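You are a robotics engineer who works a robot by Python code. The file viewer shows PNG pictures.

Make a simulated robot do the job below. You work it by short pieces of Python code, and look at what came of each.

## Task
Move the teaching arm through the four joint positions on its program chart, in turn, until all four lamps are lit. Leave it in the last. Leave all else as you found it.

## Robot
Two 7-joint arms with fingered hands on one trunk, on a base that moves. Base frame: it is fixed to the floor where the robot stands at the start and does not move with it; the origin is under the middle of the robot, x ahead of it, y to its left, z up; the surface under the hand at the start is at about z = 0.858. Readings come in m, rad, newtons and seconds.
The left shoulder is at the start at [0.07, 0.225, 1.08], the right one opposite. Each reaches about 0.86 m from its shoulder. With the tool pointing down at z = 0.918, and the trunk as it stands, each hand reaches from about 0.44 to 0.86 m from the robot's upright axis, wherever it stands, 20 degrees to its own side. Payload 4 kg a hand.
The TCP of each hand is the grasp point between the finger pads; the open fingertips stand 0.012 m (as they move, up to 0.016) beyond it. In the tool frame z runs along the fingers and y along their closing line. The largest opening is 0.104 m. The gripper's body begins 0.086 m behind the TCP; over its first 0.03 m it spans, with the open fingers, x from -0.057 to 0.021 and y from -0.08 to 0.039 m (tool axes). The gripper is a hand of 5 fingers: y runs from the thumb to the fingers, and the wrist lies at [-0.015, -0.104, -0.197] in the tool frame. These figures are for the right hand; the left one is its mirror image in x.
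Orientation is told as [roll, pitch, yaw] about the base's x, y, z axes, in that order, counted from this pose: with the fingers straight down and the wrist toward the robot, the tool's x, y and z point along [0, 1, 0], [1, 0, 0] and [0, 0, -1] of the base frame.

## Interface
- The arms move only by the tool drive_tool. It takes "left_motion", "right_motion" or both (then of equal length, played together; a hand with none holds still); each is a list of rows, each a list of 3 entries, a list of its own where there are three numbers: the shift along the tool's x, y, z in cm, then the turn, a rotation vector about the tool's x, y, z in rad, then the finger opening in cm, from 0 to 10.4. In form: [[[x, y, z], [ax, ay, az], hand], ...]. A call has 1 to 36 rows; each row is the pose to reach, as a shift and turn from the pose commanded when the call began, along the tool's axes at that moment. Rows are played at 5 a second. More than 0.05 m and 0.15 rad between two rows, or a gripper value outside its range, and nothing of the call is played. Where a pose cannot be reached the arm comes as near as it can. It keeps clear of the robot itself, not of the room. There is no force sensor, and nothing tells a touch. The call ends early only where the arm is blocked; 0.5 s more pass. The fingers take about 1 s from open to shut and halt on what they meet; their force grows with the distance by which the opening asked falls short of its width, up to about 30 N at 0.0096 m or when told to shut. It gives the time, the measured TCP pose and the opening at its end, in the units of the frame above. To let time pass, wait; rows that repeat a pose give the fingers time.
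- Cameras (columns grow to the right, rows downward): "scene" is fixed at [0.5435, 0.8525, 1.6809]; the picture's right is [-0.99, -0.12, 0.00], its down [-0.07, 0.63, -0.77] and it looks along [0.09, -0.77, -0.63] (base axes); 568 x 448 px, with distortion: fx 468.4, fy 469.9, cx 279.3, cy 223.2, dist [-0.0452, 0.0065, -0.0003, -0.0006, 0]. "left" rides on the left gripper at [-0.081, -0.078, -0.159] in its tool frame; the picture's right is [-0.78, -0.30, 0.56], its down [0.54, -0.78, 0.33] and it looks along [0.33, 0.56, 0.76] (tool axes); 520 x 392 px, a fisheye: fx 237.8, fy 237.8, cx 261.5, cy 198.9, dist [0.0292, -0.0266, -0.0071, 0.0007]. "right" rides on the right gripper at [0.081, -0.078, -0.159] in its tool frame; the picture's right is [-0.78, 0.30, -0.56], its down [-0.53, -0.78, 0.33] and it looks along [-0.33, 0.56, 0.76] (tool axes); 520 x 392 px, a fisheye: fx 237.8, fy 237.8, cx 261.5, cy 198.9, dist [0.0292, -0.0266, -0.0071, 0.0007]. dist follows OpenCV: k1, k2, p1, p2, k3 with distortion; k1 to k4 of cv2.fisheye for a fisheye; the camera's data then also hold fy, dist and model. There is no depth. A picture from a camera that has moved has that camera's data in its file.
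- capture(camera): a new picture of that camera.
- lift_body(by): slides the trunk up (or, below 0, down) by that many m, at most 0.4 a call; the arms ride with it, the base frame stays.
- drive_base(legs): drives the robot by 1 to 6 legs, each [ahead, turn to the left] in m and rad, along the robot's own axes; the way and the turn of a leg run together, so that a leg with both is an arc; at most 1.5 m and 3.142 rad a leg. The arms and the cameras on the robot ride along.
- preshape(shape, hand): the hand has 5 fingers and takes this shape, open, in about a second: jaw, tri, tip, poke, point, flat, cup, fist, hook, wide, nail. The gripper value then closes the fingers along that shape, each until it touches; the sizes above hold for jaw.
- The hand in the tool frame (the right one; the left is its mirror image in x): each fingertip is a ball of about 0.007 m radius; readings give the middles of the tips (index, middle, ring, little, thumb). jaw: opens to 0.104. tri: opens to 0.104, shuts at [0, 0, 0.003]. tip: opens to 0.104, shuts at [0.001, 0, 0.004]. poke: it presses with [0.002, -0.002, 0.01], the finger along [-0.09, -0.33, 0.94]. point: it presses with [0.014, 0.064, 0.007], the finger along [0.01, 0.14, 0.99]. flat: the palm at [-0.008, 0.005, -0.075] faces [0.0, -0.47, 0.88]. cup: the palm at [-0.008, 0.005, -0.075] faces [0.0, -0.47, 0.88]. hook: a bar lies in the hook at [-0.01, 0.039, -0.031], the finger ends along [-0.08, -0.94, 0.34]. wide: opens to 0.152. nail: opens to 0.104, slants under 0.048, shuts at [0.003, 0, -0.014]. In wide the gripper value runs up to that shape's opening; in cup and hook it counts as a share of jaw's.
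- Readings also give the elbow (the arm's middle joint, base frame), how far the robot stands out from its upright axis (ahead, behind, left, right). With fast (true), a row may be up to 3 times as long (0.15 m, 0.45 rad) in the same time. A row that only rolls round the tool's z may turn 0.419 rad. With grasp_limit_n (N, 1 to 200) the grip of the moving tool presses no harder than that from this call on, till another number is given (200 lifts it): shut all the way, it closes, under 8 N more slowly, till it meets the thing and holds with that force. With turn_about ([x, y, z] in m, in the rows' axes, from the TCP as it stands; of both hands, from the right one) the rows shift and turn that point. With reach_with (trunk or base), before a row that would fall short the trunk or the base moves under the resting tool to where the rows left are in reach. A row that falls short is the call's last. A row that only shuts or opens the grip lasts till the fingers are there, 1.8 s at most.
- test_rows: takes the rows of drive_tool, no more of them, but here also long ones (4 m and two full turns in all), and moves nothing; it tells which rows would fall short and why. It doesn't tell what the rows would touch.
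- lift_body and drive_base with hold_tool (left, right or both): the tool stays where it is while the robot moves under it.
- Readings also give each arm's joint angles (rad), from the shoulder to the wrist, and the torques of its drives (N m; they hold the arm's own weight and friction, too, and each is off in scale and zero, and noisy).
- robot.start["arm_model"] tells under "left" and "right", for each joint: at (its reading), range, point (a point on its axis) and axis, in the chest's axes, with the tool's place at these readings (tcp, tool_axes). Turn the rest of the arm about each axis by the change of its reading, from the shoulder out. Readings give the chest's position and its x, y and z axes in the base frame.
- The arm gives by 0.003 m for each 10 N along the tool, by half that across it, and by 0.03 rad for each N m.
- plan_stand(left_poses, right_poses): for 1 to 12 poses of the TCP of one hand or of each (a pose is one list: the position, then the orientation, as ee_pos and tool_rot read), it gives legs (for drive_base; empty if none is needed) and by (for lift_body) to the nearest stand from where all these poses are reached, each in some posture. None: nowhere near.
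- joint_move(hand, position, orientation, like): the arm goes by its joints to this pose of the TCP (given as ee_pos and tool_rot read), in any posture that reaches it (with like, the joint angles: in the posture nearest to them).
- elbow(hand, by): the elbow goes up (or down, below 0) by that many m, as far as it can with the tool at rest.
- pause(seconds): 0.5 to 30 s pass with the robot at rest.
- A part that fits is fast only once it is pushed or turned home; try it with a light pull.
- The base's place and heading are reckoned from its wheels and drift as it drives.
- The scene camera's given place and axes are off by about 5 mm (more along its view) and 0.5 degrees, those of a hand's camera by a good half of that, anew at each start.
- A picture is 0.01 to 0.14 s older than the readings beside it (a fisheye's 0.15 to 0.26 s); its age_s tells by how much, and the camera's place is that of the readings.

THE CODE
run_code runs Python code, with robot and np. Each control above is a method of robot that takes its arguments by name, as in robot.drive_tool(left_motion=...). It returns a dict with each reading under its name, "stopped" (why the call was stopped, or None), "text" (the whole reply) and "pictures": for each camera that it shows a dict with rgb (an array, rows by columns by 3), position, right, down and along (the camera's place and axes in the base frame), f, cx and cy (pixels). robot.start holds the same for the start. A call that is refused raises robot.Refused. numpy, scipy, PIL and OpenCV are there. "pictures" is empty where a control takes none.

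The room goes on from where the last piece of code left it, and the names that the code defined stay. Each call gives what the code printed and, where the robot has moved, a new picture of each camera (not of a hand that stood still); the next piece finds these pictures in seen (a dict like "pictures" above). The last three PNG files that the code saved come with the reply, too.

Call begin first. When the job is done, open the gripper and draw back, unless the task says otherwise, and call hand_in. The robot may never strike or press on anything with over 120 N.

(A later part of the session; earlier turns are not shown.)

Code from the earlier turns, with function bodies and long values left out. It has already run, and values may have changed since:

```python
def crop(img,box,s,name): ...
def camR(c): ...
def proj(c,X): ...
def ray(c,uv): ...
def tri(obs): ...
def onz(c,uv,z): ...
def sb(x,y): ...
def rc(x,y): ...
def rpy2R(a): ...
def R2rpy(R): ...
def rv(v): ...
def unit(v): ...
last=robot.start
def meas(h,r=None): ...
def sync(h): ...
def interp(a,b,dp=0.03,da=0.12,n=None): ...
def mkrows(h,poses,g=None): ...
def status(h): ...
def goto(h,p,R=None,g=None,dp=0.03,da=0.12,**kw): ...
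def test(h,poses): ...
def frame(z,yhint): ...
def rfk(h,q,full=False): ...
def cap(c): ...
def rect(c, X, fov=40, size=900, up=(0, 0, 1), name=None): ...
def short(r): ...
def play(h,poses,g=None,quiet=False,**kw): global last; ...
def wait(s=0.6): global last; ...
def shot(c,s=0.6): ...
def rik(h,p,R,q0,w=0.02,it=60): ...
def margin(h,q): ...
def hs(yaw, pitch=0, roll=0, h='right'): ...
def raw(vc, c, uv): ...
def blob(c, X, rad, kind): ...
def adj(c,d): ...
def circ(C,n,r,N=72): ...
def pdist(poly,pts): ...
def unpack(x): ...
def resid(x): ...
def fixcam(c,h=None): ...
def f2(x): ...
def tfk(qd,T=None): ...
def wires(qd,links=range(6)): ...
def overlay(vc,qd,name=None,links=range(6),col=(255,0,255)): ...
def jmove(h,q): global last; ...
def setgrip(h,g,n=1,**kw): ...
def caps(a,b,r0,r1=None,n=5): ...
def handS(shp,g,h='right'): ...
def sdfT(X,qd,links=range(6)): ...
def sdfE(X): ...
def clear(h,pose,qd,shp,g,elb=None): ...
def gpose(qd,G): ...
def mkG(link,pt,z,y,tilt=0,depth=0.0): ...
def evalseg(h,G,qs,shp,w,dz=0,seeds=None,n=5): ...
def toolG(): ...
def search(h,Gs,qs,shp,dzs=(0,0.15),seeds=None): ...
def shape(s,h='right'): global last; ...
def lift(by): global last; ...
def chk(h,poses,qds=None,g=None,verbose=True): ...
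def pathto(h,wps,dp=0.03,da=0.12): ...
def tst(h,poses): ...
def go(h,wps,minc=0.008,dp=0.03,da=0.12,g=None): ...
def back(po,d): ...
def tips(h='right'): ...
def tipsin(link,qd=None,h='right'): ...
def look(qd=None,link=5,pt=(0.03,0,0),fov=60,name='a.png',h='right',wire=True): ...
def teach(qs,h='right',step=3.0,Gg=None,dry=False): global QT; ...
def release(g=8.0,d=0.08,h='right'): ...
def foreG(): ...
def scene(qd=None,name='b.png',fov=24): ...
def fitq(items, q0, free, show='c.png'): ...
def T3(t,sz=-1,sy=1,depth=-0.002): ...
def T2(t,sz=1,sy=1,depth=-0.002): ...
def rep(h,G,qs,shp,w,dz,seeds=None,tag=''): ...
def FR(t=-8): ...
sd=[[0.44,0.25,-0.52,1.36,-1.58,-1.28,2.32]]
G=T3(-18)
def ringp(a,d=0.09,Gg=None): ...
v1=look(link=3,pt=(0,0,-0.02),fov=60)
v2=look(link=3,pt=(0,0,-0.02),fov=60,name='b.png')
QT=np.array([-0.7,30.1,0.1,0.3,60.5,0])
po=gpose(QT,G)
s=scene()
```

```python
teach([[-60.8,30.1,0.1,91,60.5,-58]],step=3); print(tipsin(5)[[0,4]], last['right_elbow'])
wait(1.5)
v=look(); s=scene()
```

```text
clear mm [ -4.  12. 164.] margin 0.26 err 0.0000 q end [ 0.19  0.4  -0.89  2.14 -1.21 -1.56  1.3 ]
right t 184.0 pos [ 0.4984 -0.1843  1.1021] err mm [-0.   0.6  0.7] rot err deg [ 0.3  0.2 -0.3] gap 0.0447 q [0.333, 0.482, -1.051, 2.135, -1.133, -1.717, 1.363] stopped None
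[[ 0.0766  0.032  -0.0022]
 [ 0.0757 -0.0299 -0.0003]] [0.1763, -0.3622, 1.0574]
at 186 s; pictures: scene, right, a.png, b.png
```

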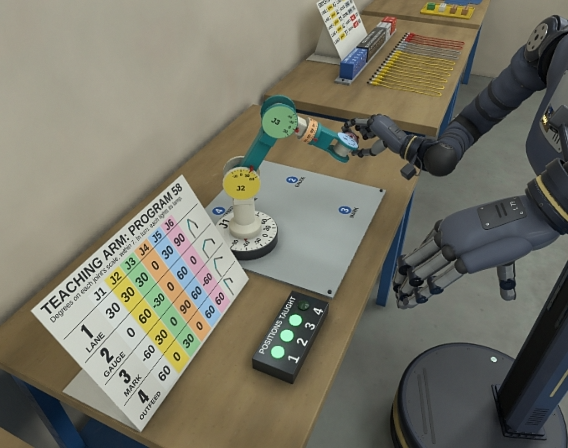

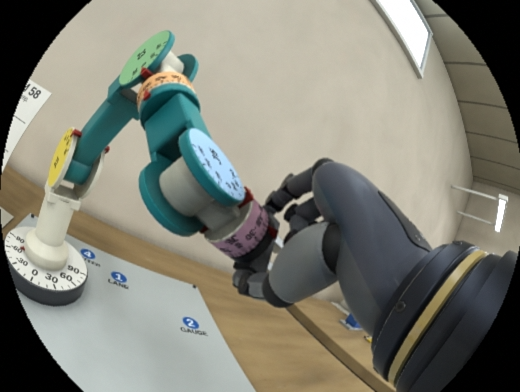

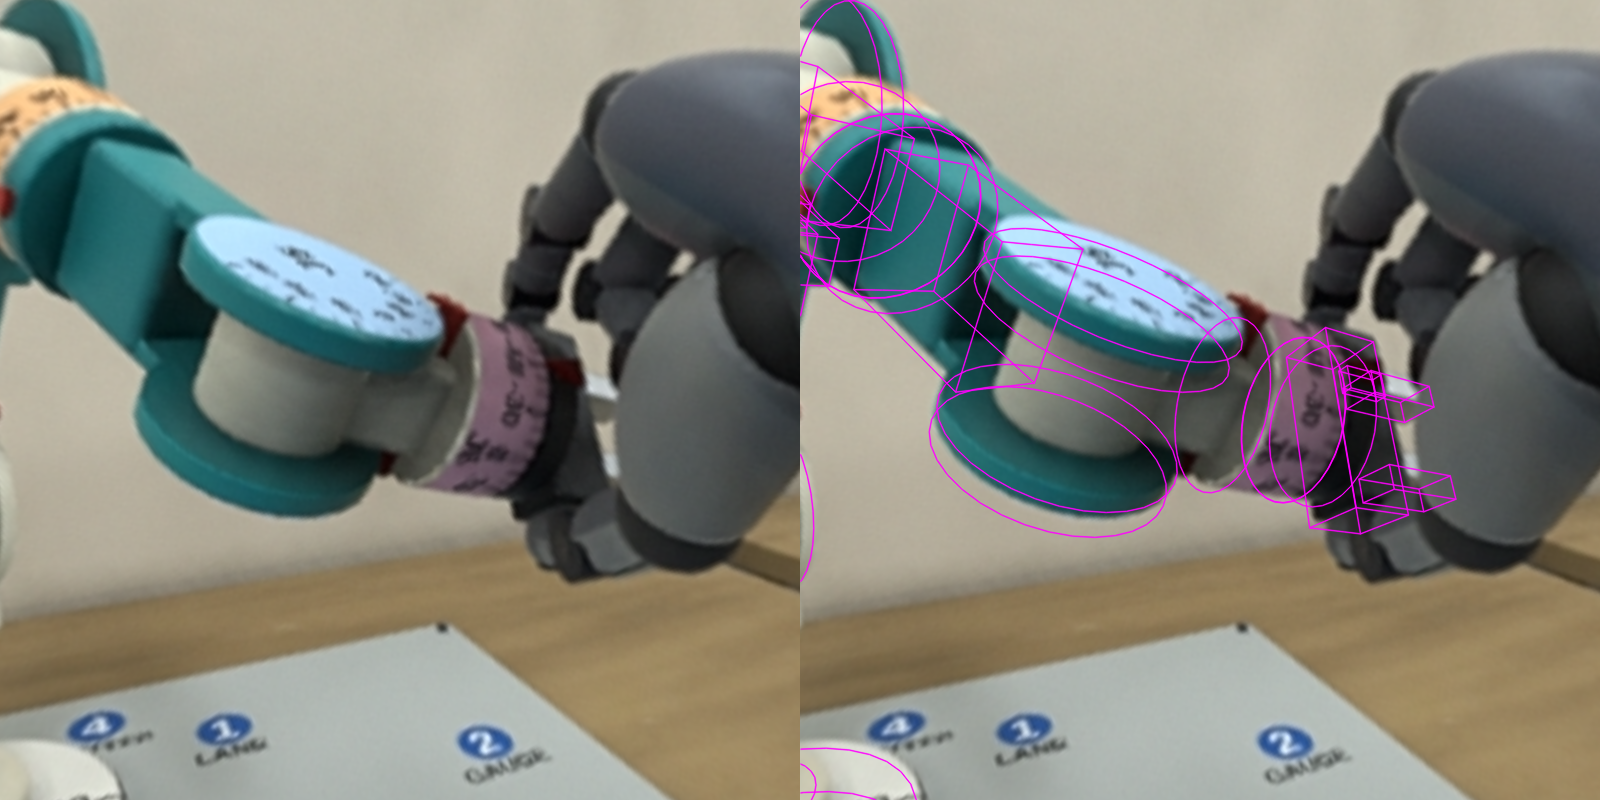

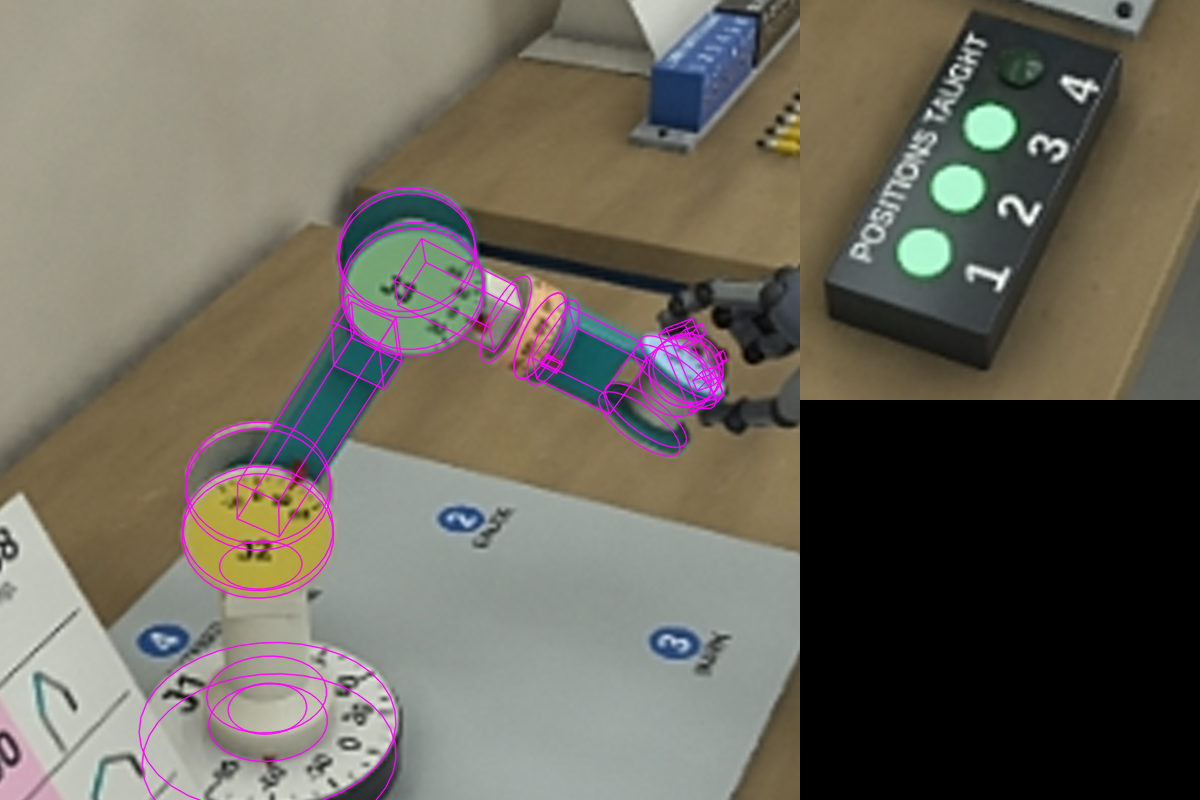

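```python
teach([[-60.5,30.1,0.1,-0.5,60.5,-58]],step=3); print(tipsin(5)[[0,4]], last['right_elbow'])
teach([[0,30.1,0.1,0,60.5,2]],step=2.5); print(tipsin(5)[[0,4]], last['right_elbow'])
v=look(); s=scene()
for t in(-8,-20,-30):
    for dz in(0.05,0.12,0.2):
        rep('right',FR(t),[[0,30,0,0,60,60],[0,0,0,0,60,60],[0,0,30,0,60,60],[61,0,30,0,60,60]],'tri',2.4,dz,sd,tag=('iii',t))
```

```text
clear mm [ -4.  12. 146.] margin 0.26 err 0.0000 q end [ 0.09  0.78 -0.57  2.    0.18 -0.29  1.91]
right t 192.7 pos [ 0.5181 -0.118   1.0441] err mm [-1.7 -1.4  1.5] rot err deg [-0.2  0.1 -0.1] gap 0.0448 q [0.168, 0.86, -0.693, 2.005, -0.103, -0.298, 2.264] stopped None
[[ 0.0744  0.0309 -0.0002]
 [ 0.0752 -0.0313  0.0011]] [0.1219, -0.4653, 1.1155]
clear mm [ -4.  12. 146.] margin 0.53 err 0.0000 q end [ 0.98  0.97 -1.44  1.18  0.38  0.37  2.29]
right t 198.1 pos [ 0.6785 -0.2941  1.0437] err mm [0.2 0.8 1.1] rot err deg [-0.4 -0.6 -0.2] gap 0.0445 q [0.81, 0.942, -1.143, 1.19, -0.033, 0.344, 2.559] stopped None
[[ 0.0744  0.0319 -0.0029]
 [ 0.0753 -0.0318 -0.0021]] [0.2278, -0.4816, 1.201]
('iii', -8) dz 0.05 err 0.000 mg 0.44 cl [ -1.  15. -16.] [ 0.7  0.2 -0.5  1.6 -1.4 -1.2  1.7] [ 1.   0.2 -0.2  1.1 -1.1  0.1  2.1]
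('iii', -8) dz 0.12 err 0.041 mg 0.00 cl [-1. 15. 36.] [ 0.6  0.2 -0.5  1.5 -1.5 -1.2  1.9] [ 1.2  0.5 -1.2  1.  -1.6 -0.5  3. ]
('iii', -8) dz 0.2 err 0.066 mg 0.00 cl [ -1.  15. 104.] [ 0.6  0.2 -0.6  1.4 -1.6 -1.3  2.1] [ 1.2  0.4 -1.4  0.9 -1.6 -0.7  3. ]
('iii', -20) dz 0.05 err 0.000 mg 0.34 cl [-1. 21.  0.] [ 0.8  0.1 -0.5  1.5 -1.4 -1.3  1.5] [ 1.   0.3 -0.5  1.2 -0.7 -0.3  1.8]
('iii', -20) dz 0.12 err 0.000 mg 0.34 cl [-1. 21. 46.] [ 0.7  0.1 -0.5  1.5 -1.5 -1.3  1.7] [ 0.9  0.2 -0.4  1.2 -1.2 -0.2  2.2]
('iii', -20) dz 0.2 err 0.000 mg 0.14 cl [ -1.  21. 110.] [ 0.6  0.1 -0.5  1.3 -1.6 -1.4  1.9] [ 0.9  0.4 -0.9  1.1 -1.6 -0.5  2.9]
('iii', -30) dz 0.05 err 0.000 mg 0.25 cl [-3. 22. 20.] [ 0.9 -0.  -0.5  1.4 -1.4 -1.4  1.4] [ 1.1  0.3 -0.6  1.3 -0.6 -0.5  1.6]
('iii', -30) dz 0.12 err 0.000 mg 0.25 cl [-3. 22. 62.] [ 0.8 -0.  -0.5  1.3 -1.5 -1.5  1.6] [ 0.9  0.3 -0.6  1.2 -0.9 -0.5  1.8]
('iii', -30) dz 0.2 err 0.000 mg 0.24 cl [-3. 22. 93.] [ 0.7 -0.  -0.5  1.2 -1.6 -1.5  1.8] [ 0.9  0.3 -0.7  1.1 -1.3 -0.5  2.3]
at 199 s; pictures: scene, right, a.png, b.png
```

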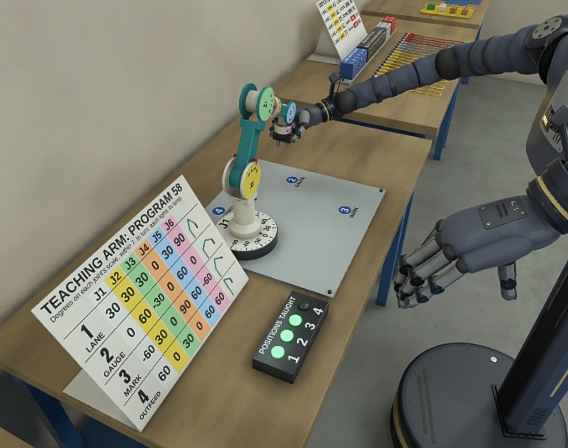

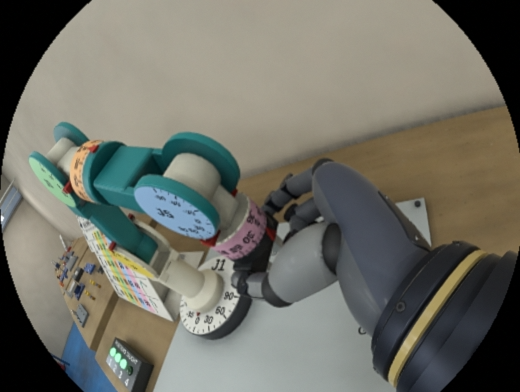

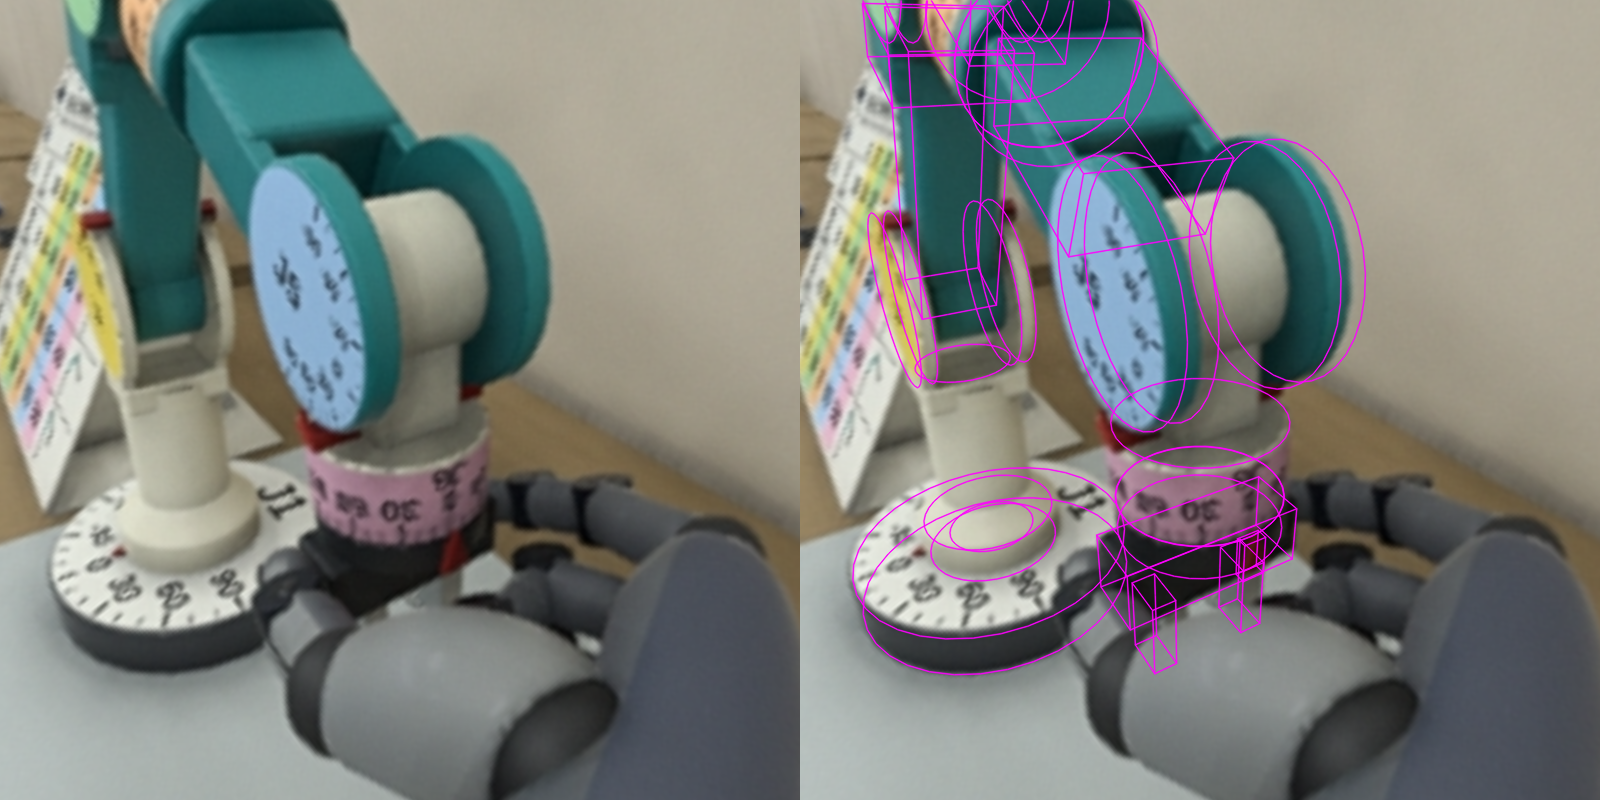

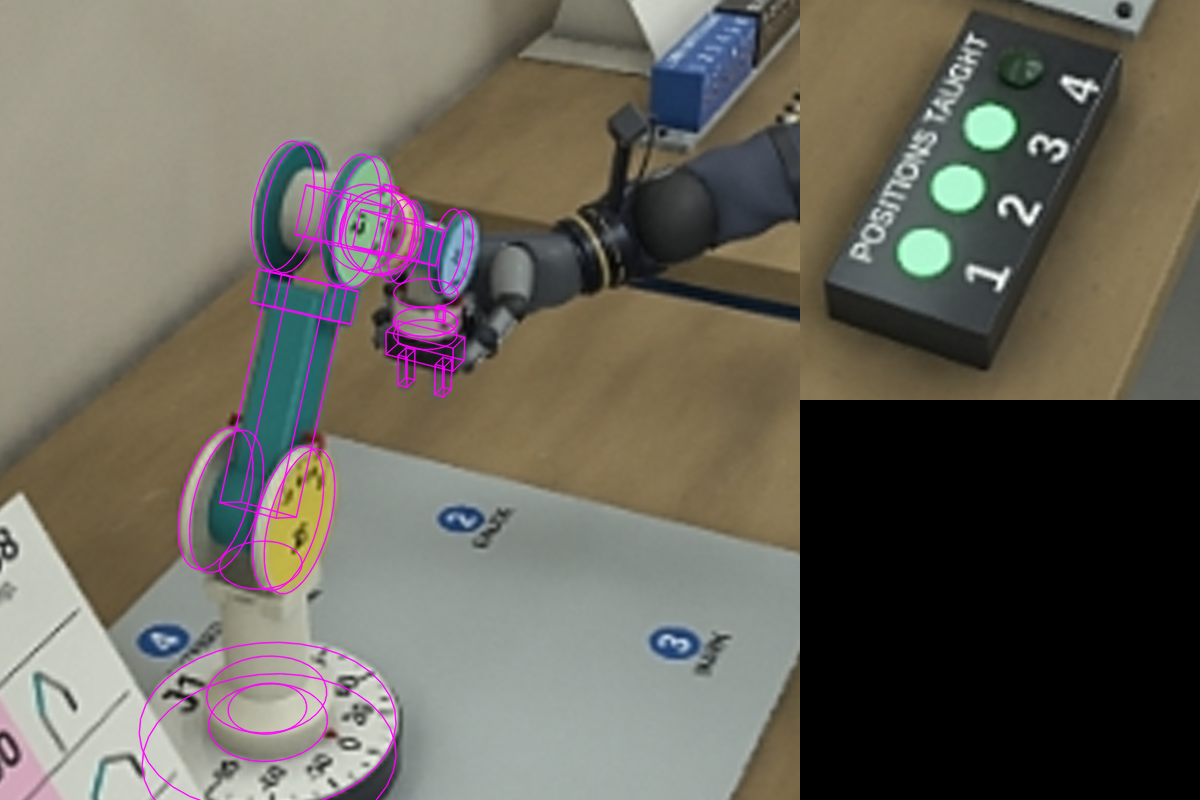

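```python
teach([[0,30.1,0.1,0,60.5,62.5]],step=3); print(tipsin(5)[[0,4]], last['right_elbow'])
v=look(fov=50)
```

```text
clear mm [ -4.  12. 137.] margin 0.42 err 0.0000 q end [ 0.24  0.02 -0.03  1.62 -0.78 -0.75  2.18]
right t 203.3 pos [ 0.6758 -0.2927  1.0434] err mm [-1.3  0.7  0.8] rot err deg [-0.  -0.3 -0. ] gap 0.0444 q [0.321, 0.38, -0.429, 1.625, -0.668, -1.021, 2.567] stopped None
[[ 0.0764  0.0306 -0.0003]
 [ 0.0741 -0.0305 -0.    ]] [0.1846, -0.3392, 1.0474]
at 204 s; pictures: scene, right, a.png
```

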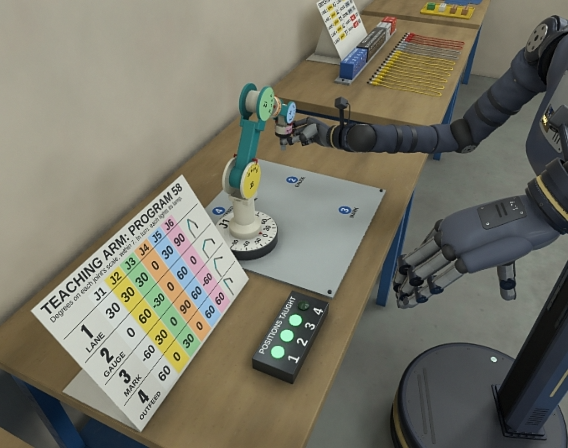

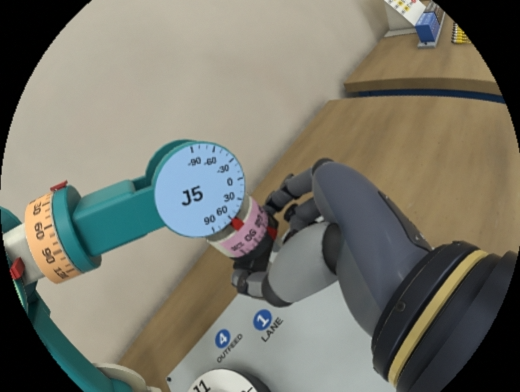

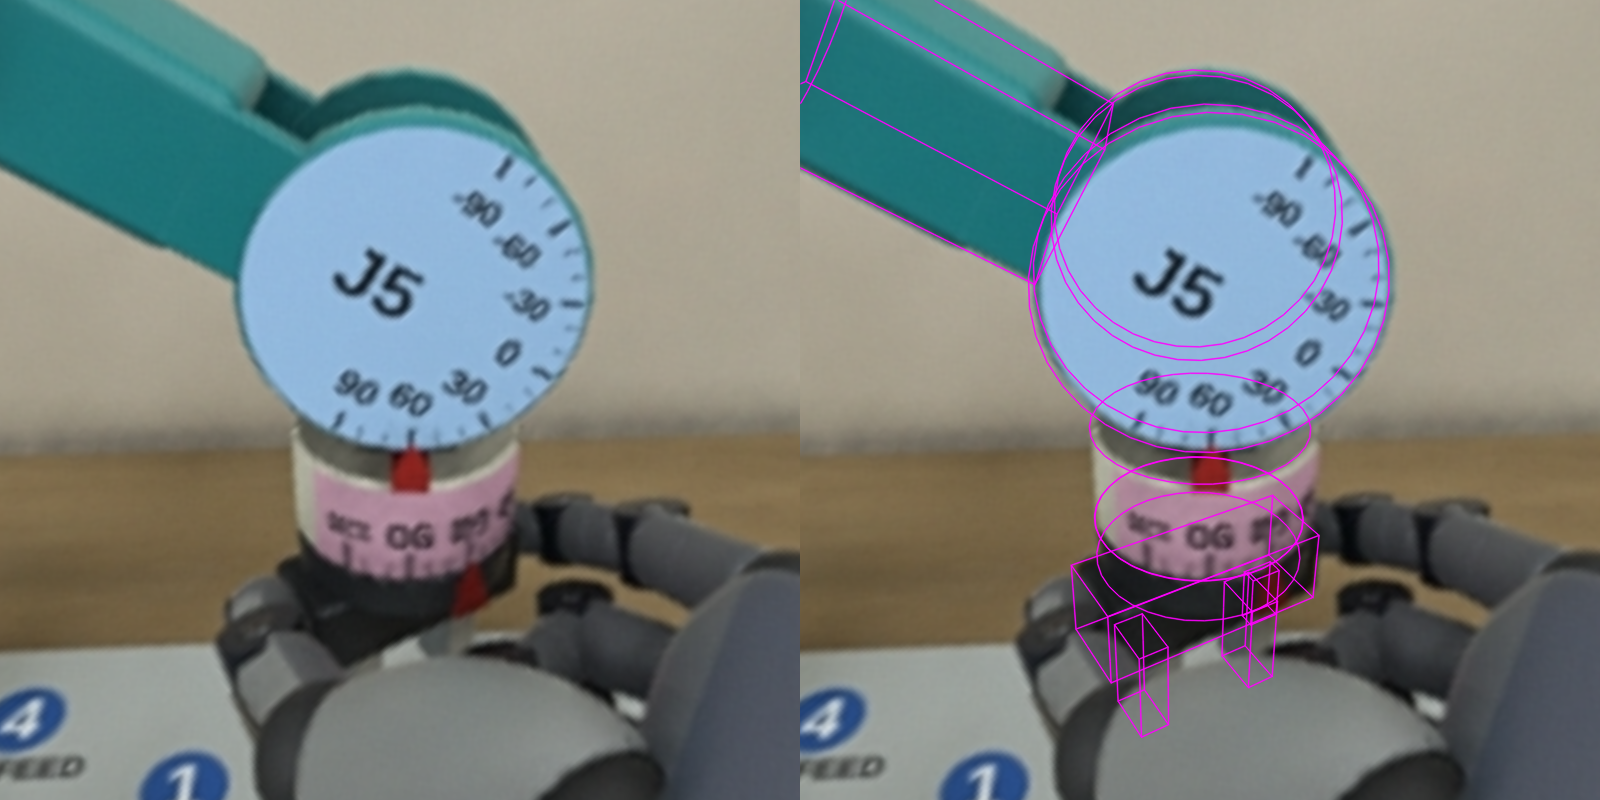

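```python
teach([[0,30.1,0.1,0,60.5,64]],step=3)
QT=np.array([-0.3,30.1,0.1,0,60,60])
release(8.0,0.10)
v1=look(link=3,pt=(0,0,-0.02),fov=55)
G=FR(-20); po=gpose(QT,G)
go('right',[back(po,0.11)])
last=robot.lift_body(by=-0.115,hold_tool='right'); wait(0.5); sync('left'); status('right'); sync('right'); print(last['chest position'])
shape('tri'); setgrip('right',6.0)
v=look(link=3,pt=(-0.05,0,-0.02),fov=75,name='b.png'); s=fixcam(cap('scene'))
qe=fitq([(v1,'b',1),(v,'g',1),(s,'b',1),(s,'g',1)],QT,[0,1,2],None)
```

```text
clear mm [ -4.  12. 146.] margin 0.45 err 0.0000 q end [ 0.32  0.35 -0.4   1.61 -0.69 -1.03  2.55]
right t 204.4 pos [ 0.6758 -0.2926  1.0434] err mm [-1.3  0.8  0.8] rot err deg [-0.3  0.3 -0.2] gap 0.0446 q [0.328, 0.365, -0.428, 1.618, -0.684, -1.049, 2.566] stopped None
clear mm [ 14.  26. 148.] margin 0.47 err 0.0000 q end [ 0.04  0.38 -0.26  2.01 -0.66 -1.11  2.4 ]
right t 207.9 pos [ 0.5828 -0.3072  1.0739] err mm [ 0.  -0.3  0.9] rot err deg [-0.1  0.2 -0.2] gap 0.0821 q [0.084, 0.492, -0.36, 2.016, -0.634, -1.187, 2.505] stopped None
clear mm [ 47.  85. 147.] margin 0.43 err 0.0000 q end [ 0.44  0.07 -0.72  1.53 -1.63 -1.58  1.84]
right t 211.1 pos [ 0.6037 -0.1853  1.1646] err mm [-0.6  0.6  0.3] rot err deg [-0.1  0.4  0. ] gap 0.0821 q [0.518, 0.14, -0.848, 1.529, -1.52, -1.693, 1.831] stopped None
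right t 213.9 pos [ 0.604  -0.1843  1.1654] err mm [-0.3  1.6  1.1] rot err deg [-0.   0.4  0. ] gap 0.0821 q [0.649, 0.129, -0.792, 1.728, -1.456, -1.648, 1.531] stopped None
[-0.0005, 0.0004, 1.2245]
fit [-0.7 30.5 -0.2  0.  60.  60. ] rms mm 1.64
at 217 s; pictures: scene, right, left, a.png, b.png
```

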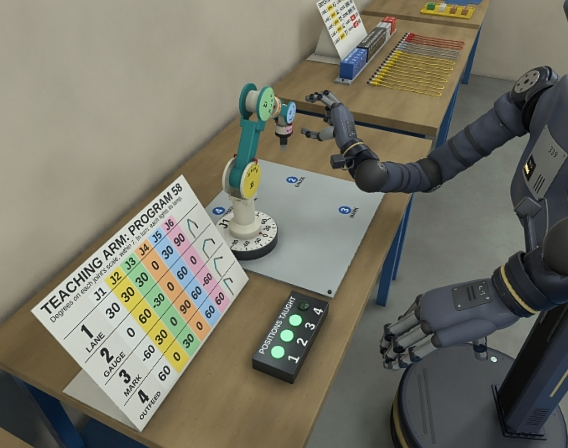

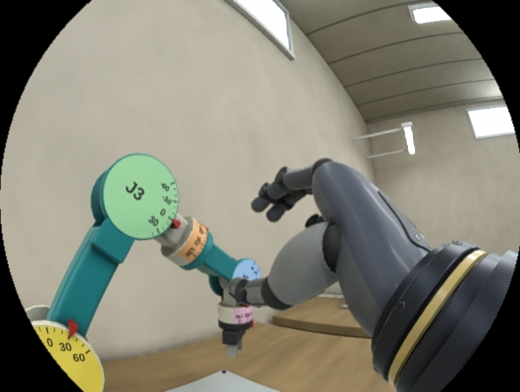

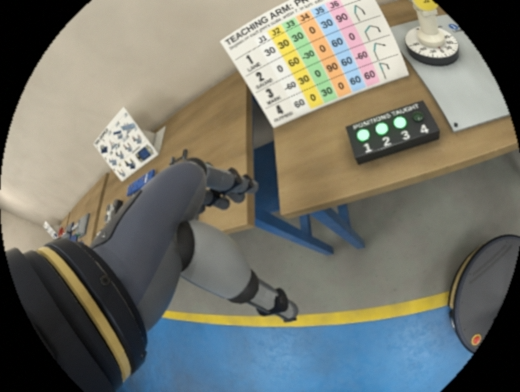

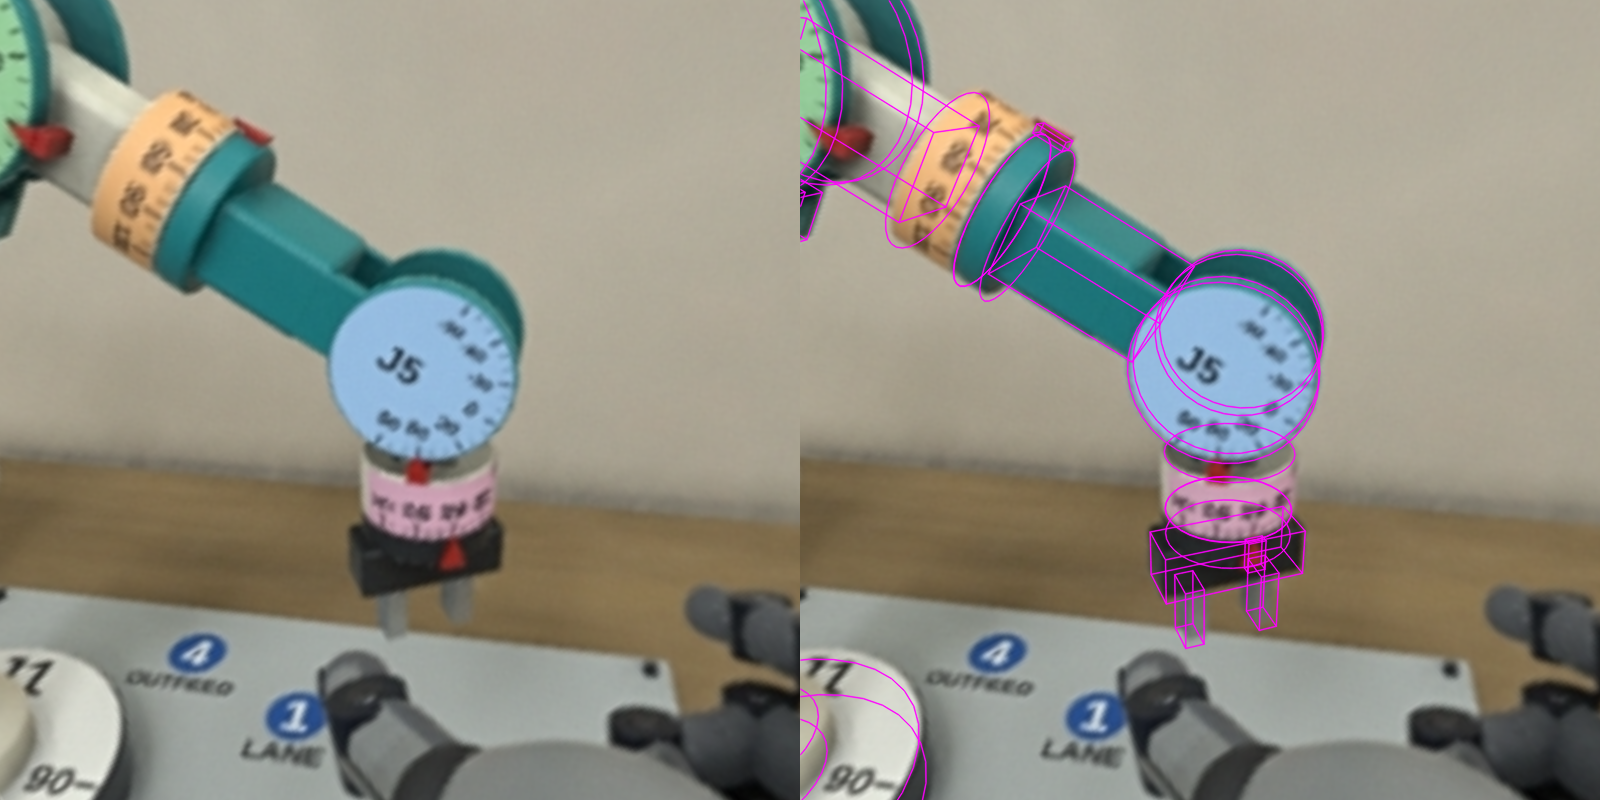

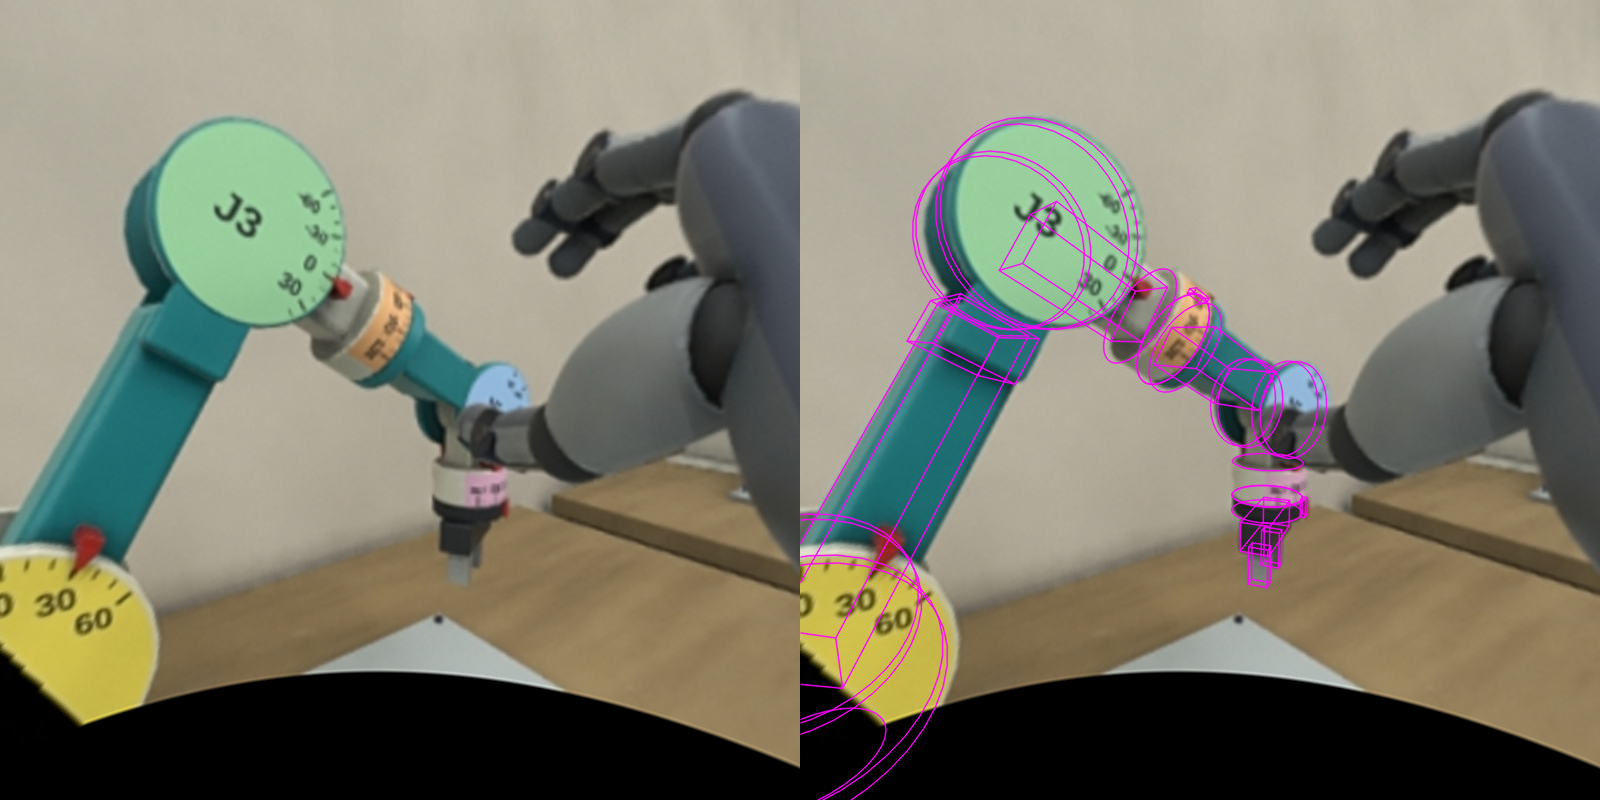

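```python
QT=np.array([-0.5,30.5,-0.2,0,60,60])
t=np.radians(-20); G=mkG(3,[-0.053,0,0],[-np.sin(t),np.cos(t),0],[0,0,1],depth=-0.001)
po=gpose(QT,G); go('right',[back(po,0.06),po],minc=0.001,dp=0.015)
wait(0.5); setgrip('right',3.6); setgrip('right',0,grasp_limit_n=25); status('right'); print(tipsin(3)[[0,1,4]])
teach([[0,-1.5,0,0,60,60]],step=2); print(last['right_joint torques'])
teach([[0,-0.7,32,0,60,60],[0,-0.3,30.5,0,60,60]],step=2); print(last['right_joint torques']); print(tipsin(3)[[0,1,4]])
v=look(link=3,pt=(-0.08,0,-0.03),fov=90); s=scene()
```

```text
clear mm [ 5. 21. 60.] margin 0.39 err 0.0000 q end [ 0.71  0.15 -0.62  1.43 -1.41 -1.44  1.77]
right t 218.9 pos [ 0.6888 -0.2528  1.1441] err mm [-1.4 -2.6 -0.1] rot err deg [ 0.  -0.1 -0.2] gap 0.0604 q [0.74, 0.188, -0.684, 1.433, -1.361, -1.492, 1.777] stopped None
right t 222.0 pos [ 0.6901 -0.2514  1.1442] err mm [-0.1 -1.2 -0. ] rot err deg [ 0.  -0.1 -0.2] gap 0.0211 q [0.74, 0.188, -0.684, 1.435, -1.361, -1.492, 1.777] stopped None
[[-0.0587  0.0057  0.0189]
 [-0.042   0.0004  0.0201]
 [-0.051   0.0019 -0.017 ]]
clear mm [-1. 21. 79.] margin 0.53 err 0.0000 q end [ 0.89  0.17 -0.79  1.39 -1.43 -1.24  1.32]
right t 225.7 pos [ 0.7162 -0.1809  1.2285] err mm [-0.4 -6.3 -2.5] rot err deg [ 0.6 -0.4 -0.8] gap 0.0196 q [0.916, 0.195, -0.84, 1.393, -1.389, -1.297, 1.335] stopped None
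[15.45, -6.05, 1.02, 6.12, -1.11, 2.23, 0.26]
clear mm [ -2.  21. 109.] margin 0.34 err 0.0000 q end [ 0.89 -0.05 -0.71  1.16 -1.43 -1.52  1.79]
right t 229.4 pos [ 0.7207 -0.1651  1.1675] err mm [ 0.4 -2.  -1.8] rot err deg [ 0.1 -0.1 -0.5] gap 0.021 q [0.925, -0.005, -0.794, 1.164, -1.351, -1.578, 1.801] stopped None
[14.88, -5.36, 1.35, 5.63, -1.64, 0.57, 0.06]
[[-0.0572  0.0069  0.0184]
 [-0.041   0.0002  0.017 ]
 [-0.0504  0.0031 -0.0184]]
at 230 s; pictures: scene, right, a.png, b.png
```

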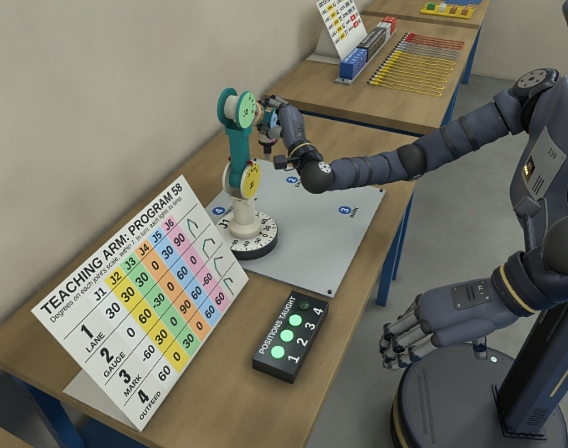

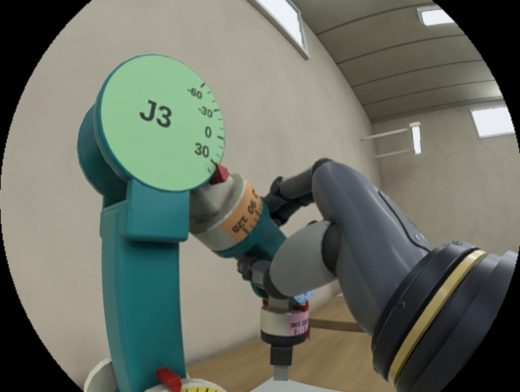

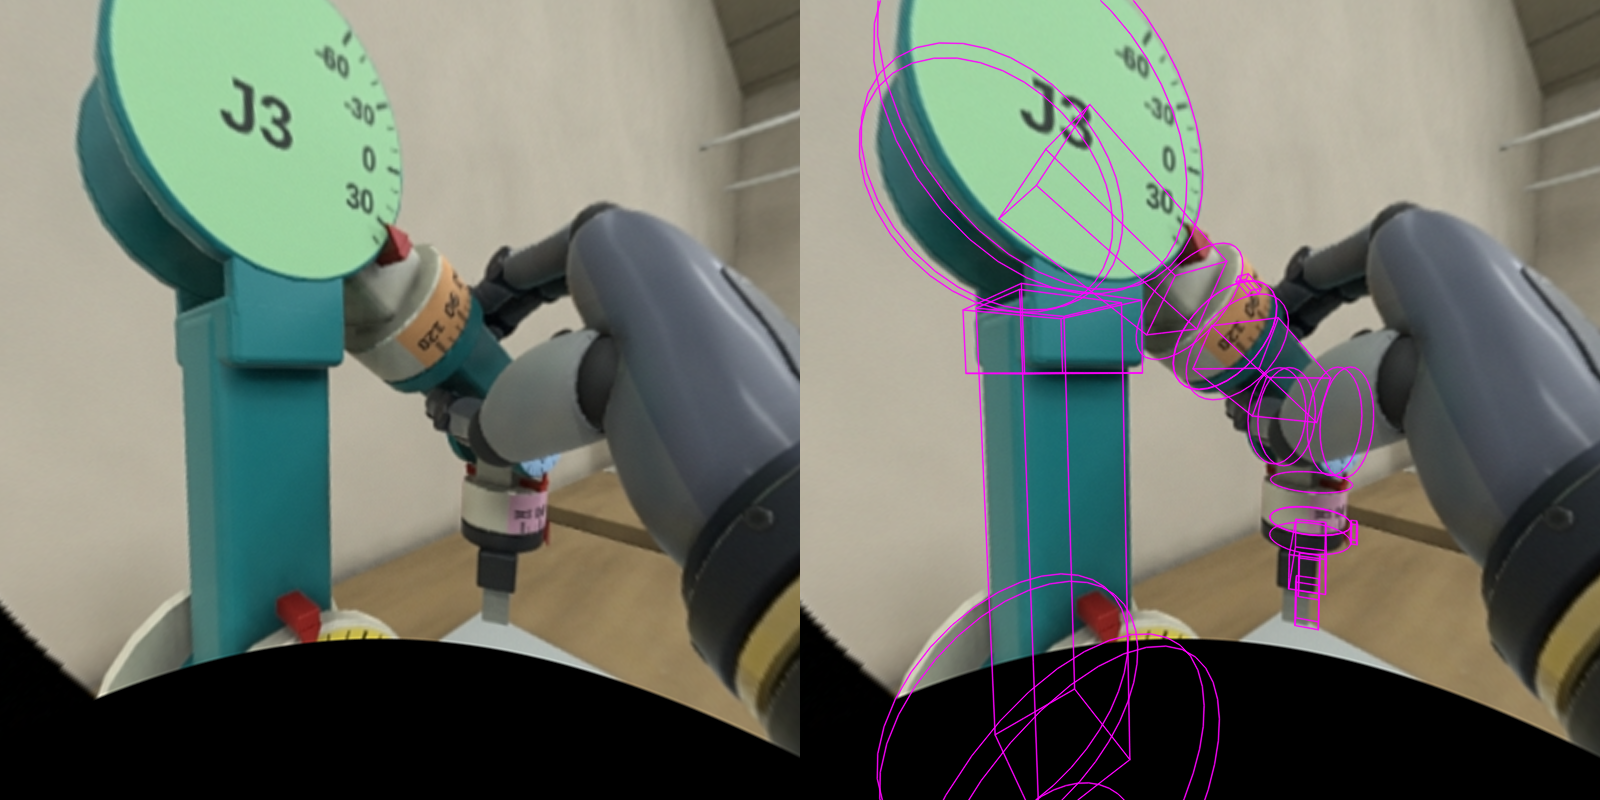

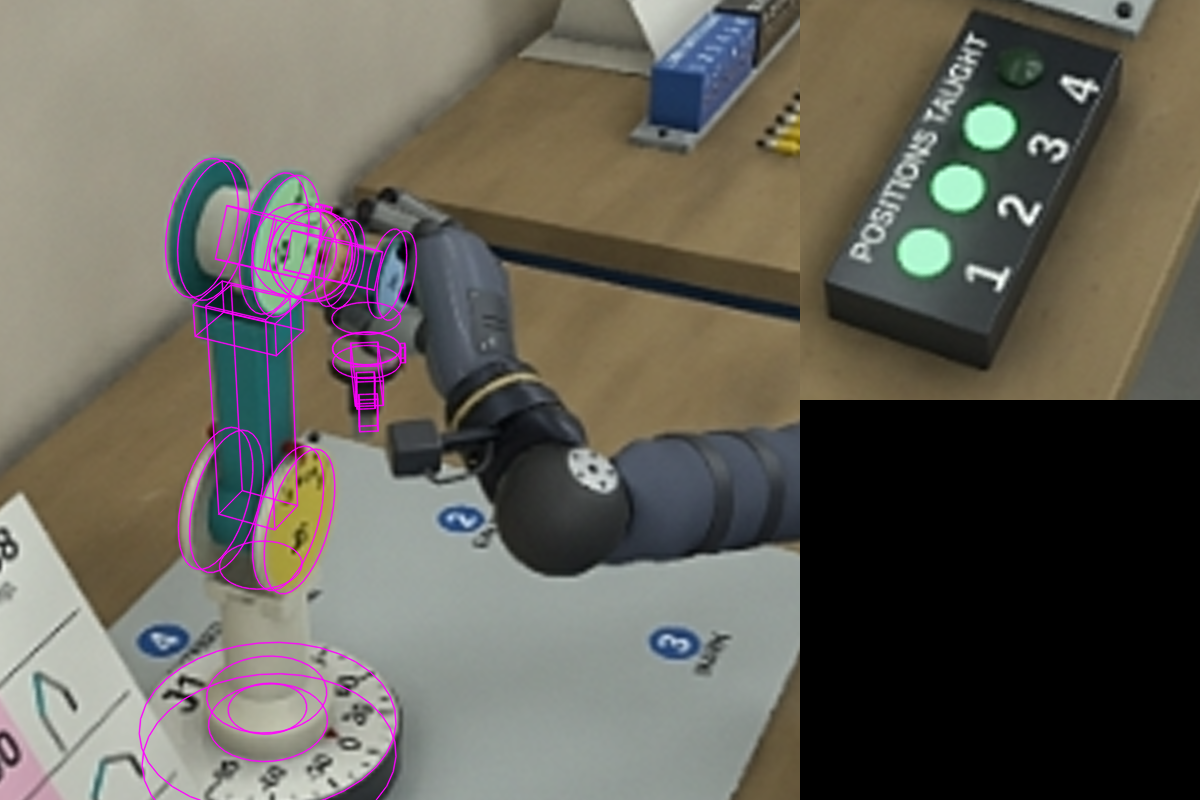

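```python
teach([[61.3,-0.2,30.5,0,60,60]],step=2.5); print(last['right_joint torques']); print(tipsin(3)[[0,1,4]])
teach([[60.5,-0.2,30.5,0,60,60]])
wait(1.5)
v=look(link=3,pt=(-0.08,0,-0.03),fov=90); s=scene()
```

```text
clear mm [ -2.  21. 103.] margin 0.42 err 0.0000 q end [ 0.93  0.32 -0.67  1.17 -1.33 -0.33  2.5 ]
right t 235.4 pos [ 0.8199 -0.1444  1.1677] err mm [-0.2 -2.4 -1.4] rot err deg [ 0.2 -0.  -0. ] gap 0.0203 q [0.986, 0.393, -0.826, 1.171, -1.278, -0.417, 2.588] stopped None
[17.02, -1.16, 4.58, 5.18, -0.66, -0.18, 0.01]
[[-0.0575  0.0046  0.0169]
 [-0.0412 -0.0024  0.0172]
 [-0.0511  0.0002 -0.0193]]
clear mm [ -2.  21. 142.] margin 0.48 err 0.0000 q end [ 0.98  0.38 -0.81  1.18 -1.25 -0.42  2.53]
right t 235.8 pos [ 0.8197 -0.1444  1.1677] err mm [ 0.7 -1.5 -1.4] rot err deg [ 0.2  0.  -0.1] gap 0.0201 q [0.981, 0.389, -0.822, 1.182, -1.243, -0.433, 2.543] stopped None
at 238 s; pictures: scene, right, a.png, b.png
```

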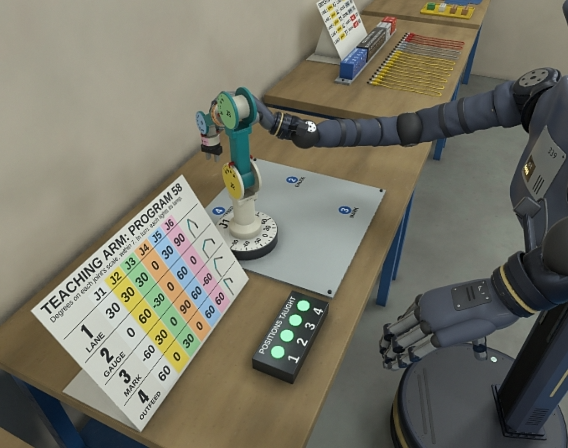

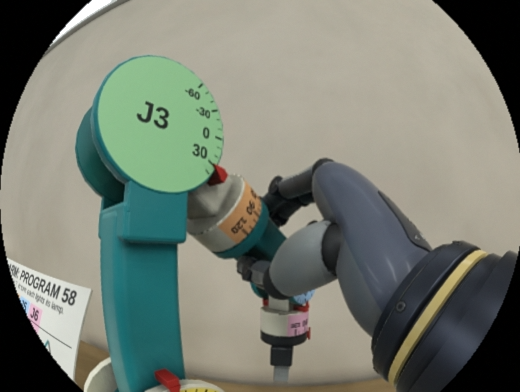

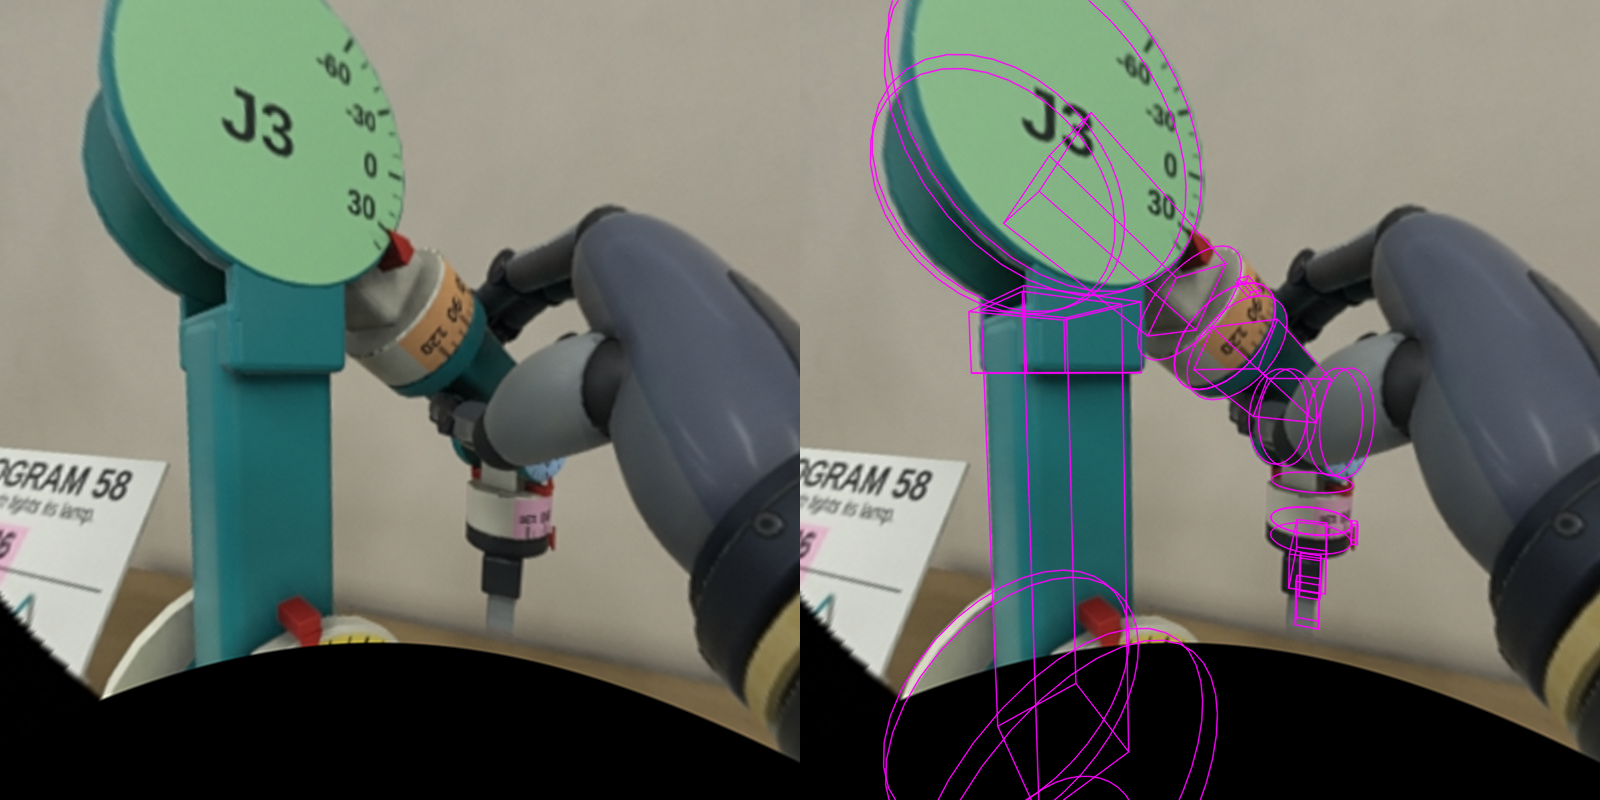

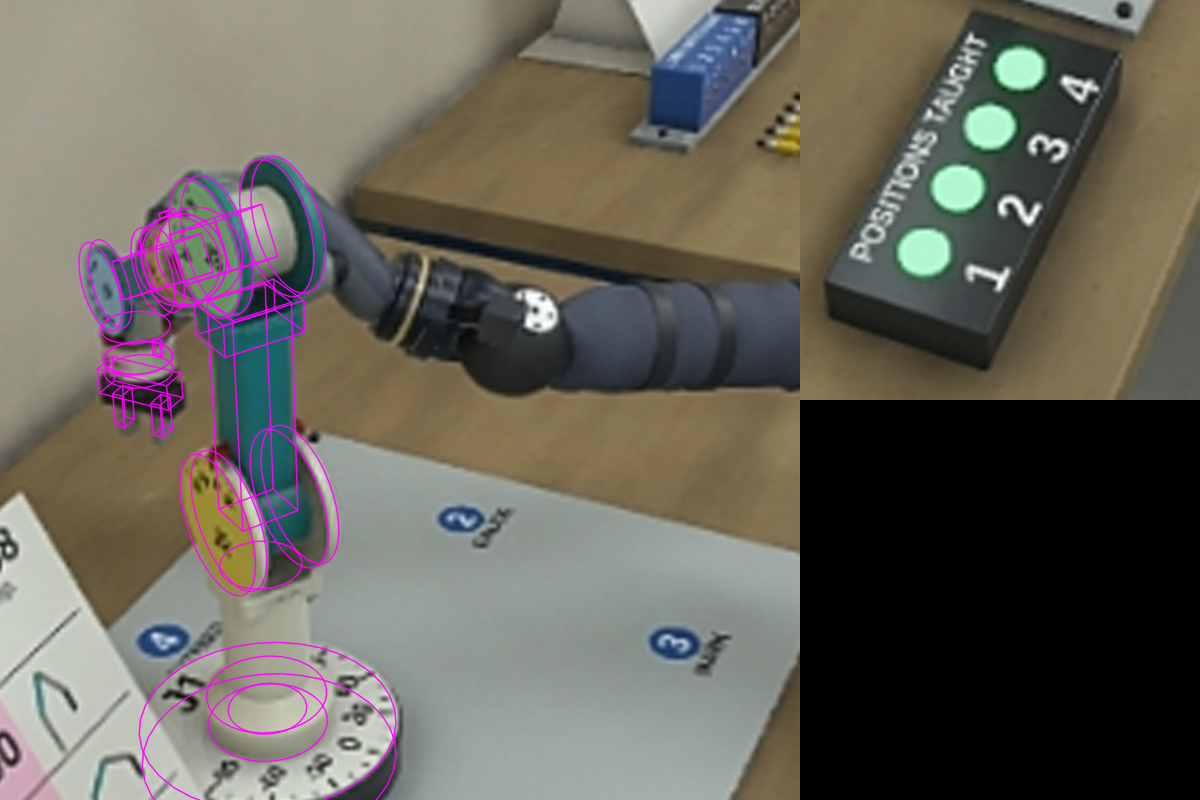

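```python
QT=np.array([60.5,0,30.5,0,60,60])
release(6.0,0.11)
setgrip('right',10.4)
G2=T3(-18); qv=QT.copy(); qv[5]=95
pv=back(gpose(qv,G2),0.13)
go('right',[(pv[0]+[0,0,0.03],pv[1])],minc=0.02)
wait(2.0)
v=fixcam(cap('right')); s=scene()
rect(v,[0.80,-0.12,1.08],85,1400,name='a.png')
qe=fitq([(v,'b',1),(v,'g',1),(v,'y',1),(s,'b',-1),(s,'g',-1)],QT,[0,1,2,3])
```

```text
clear mm [  6.  38. 125.] margin 0.56 err 0.0000 q end [ 0.77  0.66 -0.72  1.69 -0.84 -0.52  2.16]
right t 241.9 pos [ 0.7193 -0.1907  1.1868] err mm [-1.5 -2.  -1.3] rot err deg [ 0.2 -0.  -0.2] gap 0.0601 q [0.829, 0.71, -0.817, 1.7, -0.859, -0.585, 2.253] stopped None
clear mm [ 80. 119. 142.] margin 0.78 err 0.0000 q end [ 0.9   0.7  -0.66  1.62  0.27 -0.87  2.12]
right t 249.6 pos [ 0.7511 -0.2555  1.1361] err mm [-0.1 -2.9 -0.3] rot err deg [-0.2 -0.2 -0.3] gap 0.0974 q [0.969, 0.766, -0.792, 1.62, 0.274, -0.85, 2.227] stopped None
fit [62.2  0.4 30.9  2.9 60.  60. ] rms mm 6.16
at 252 s; pictures: scene, right, b.png, a.png, c.png
```

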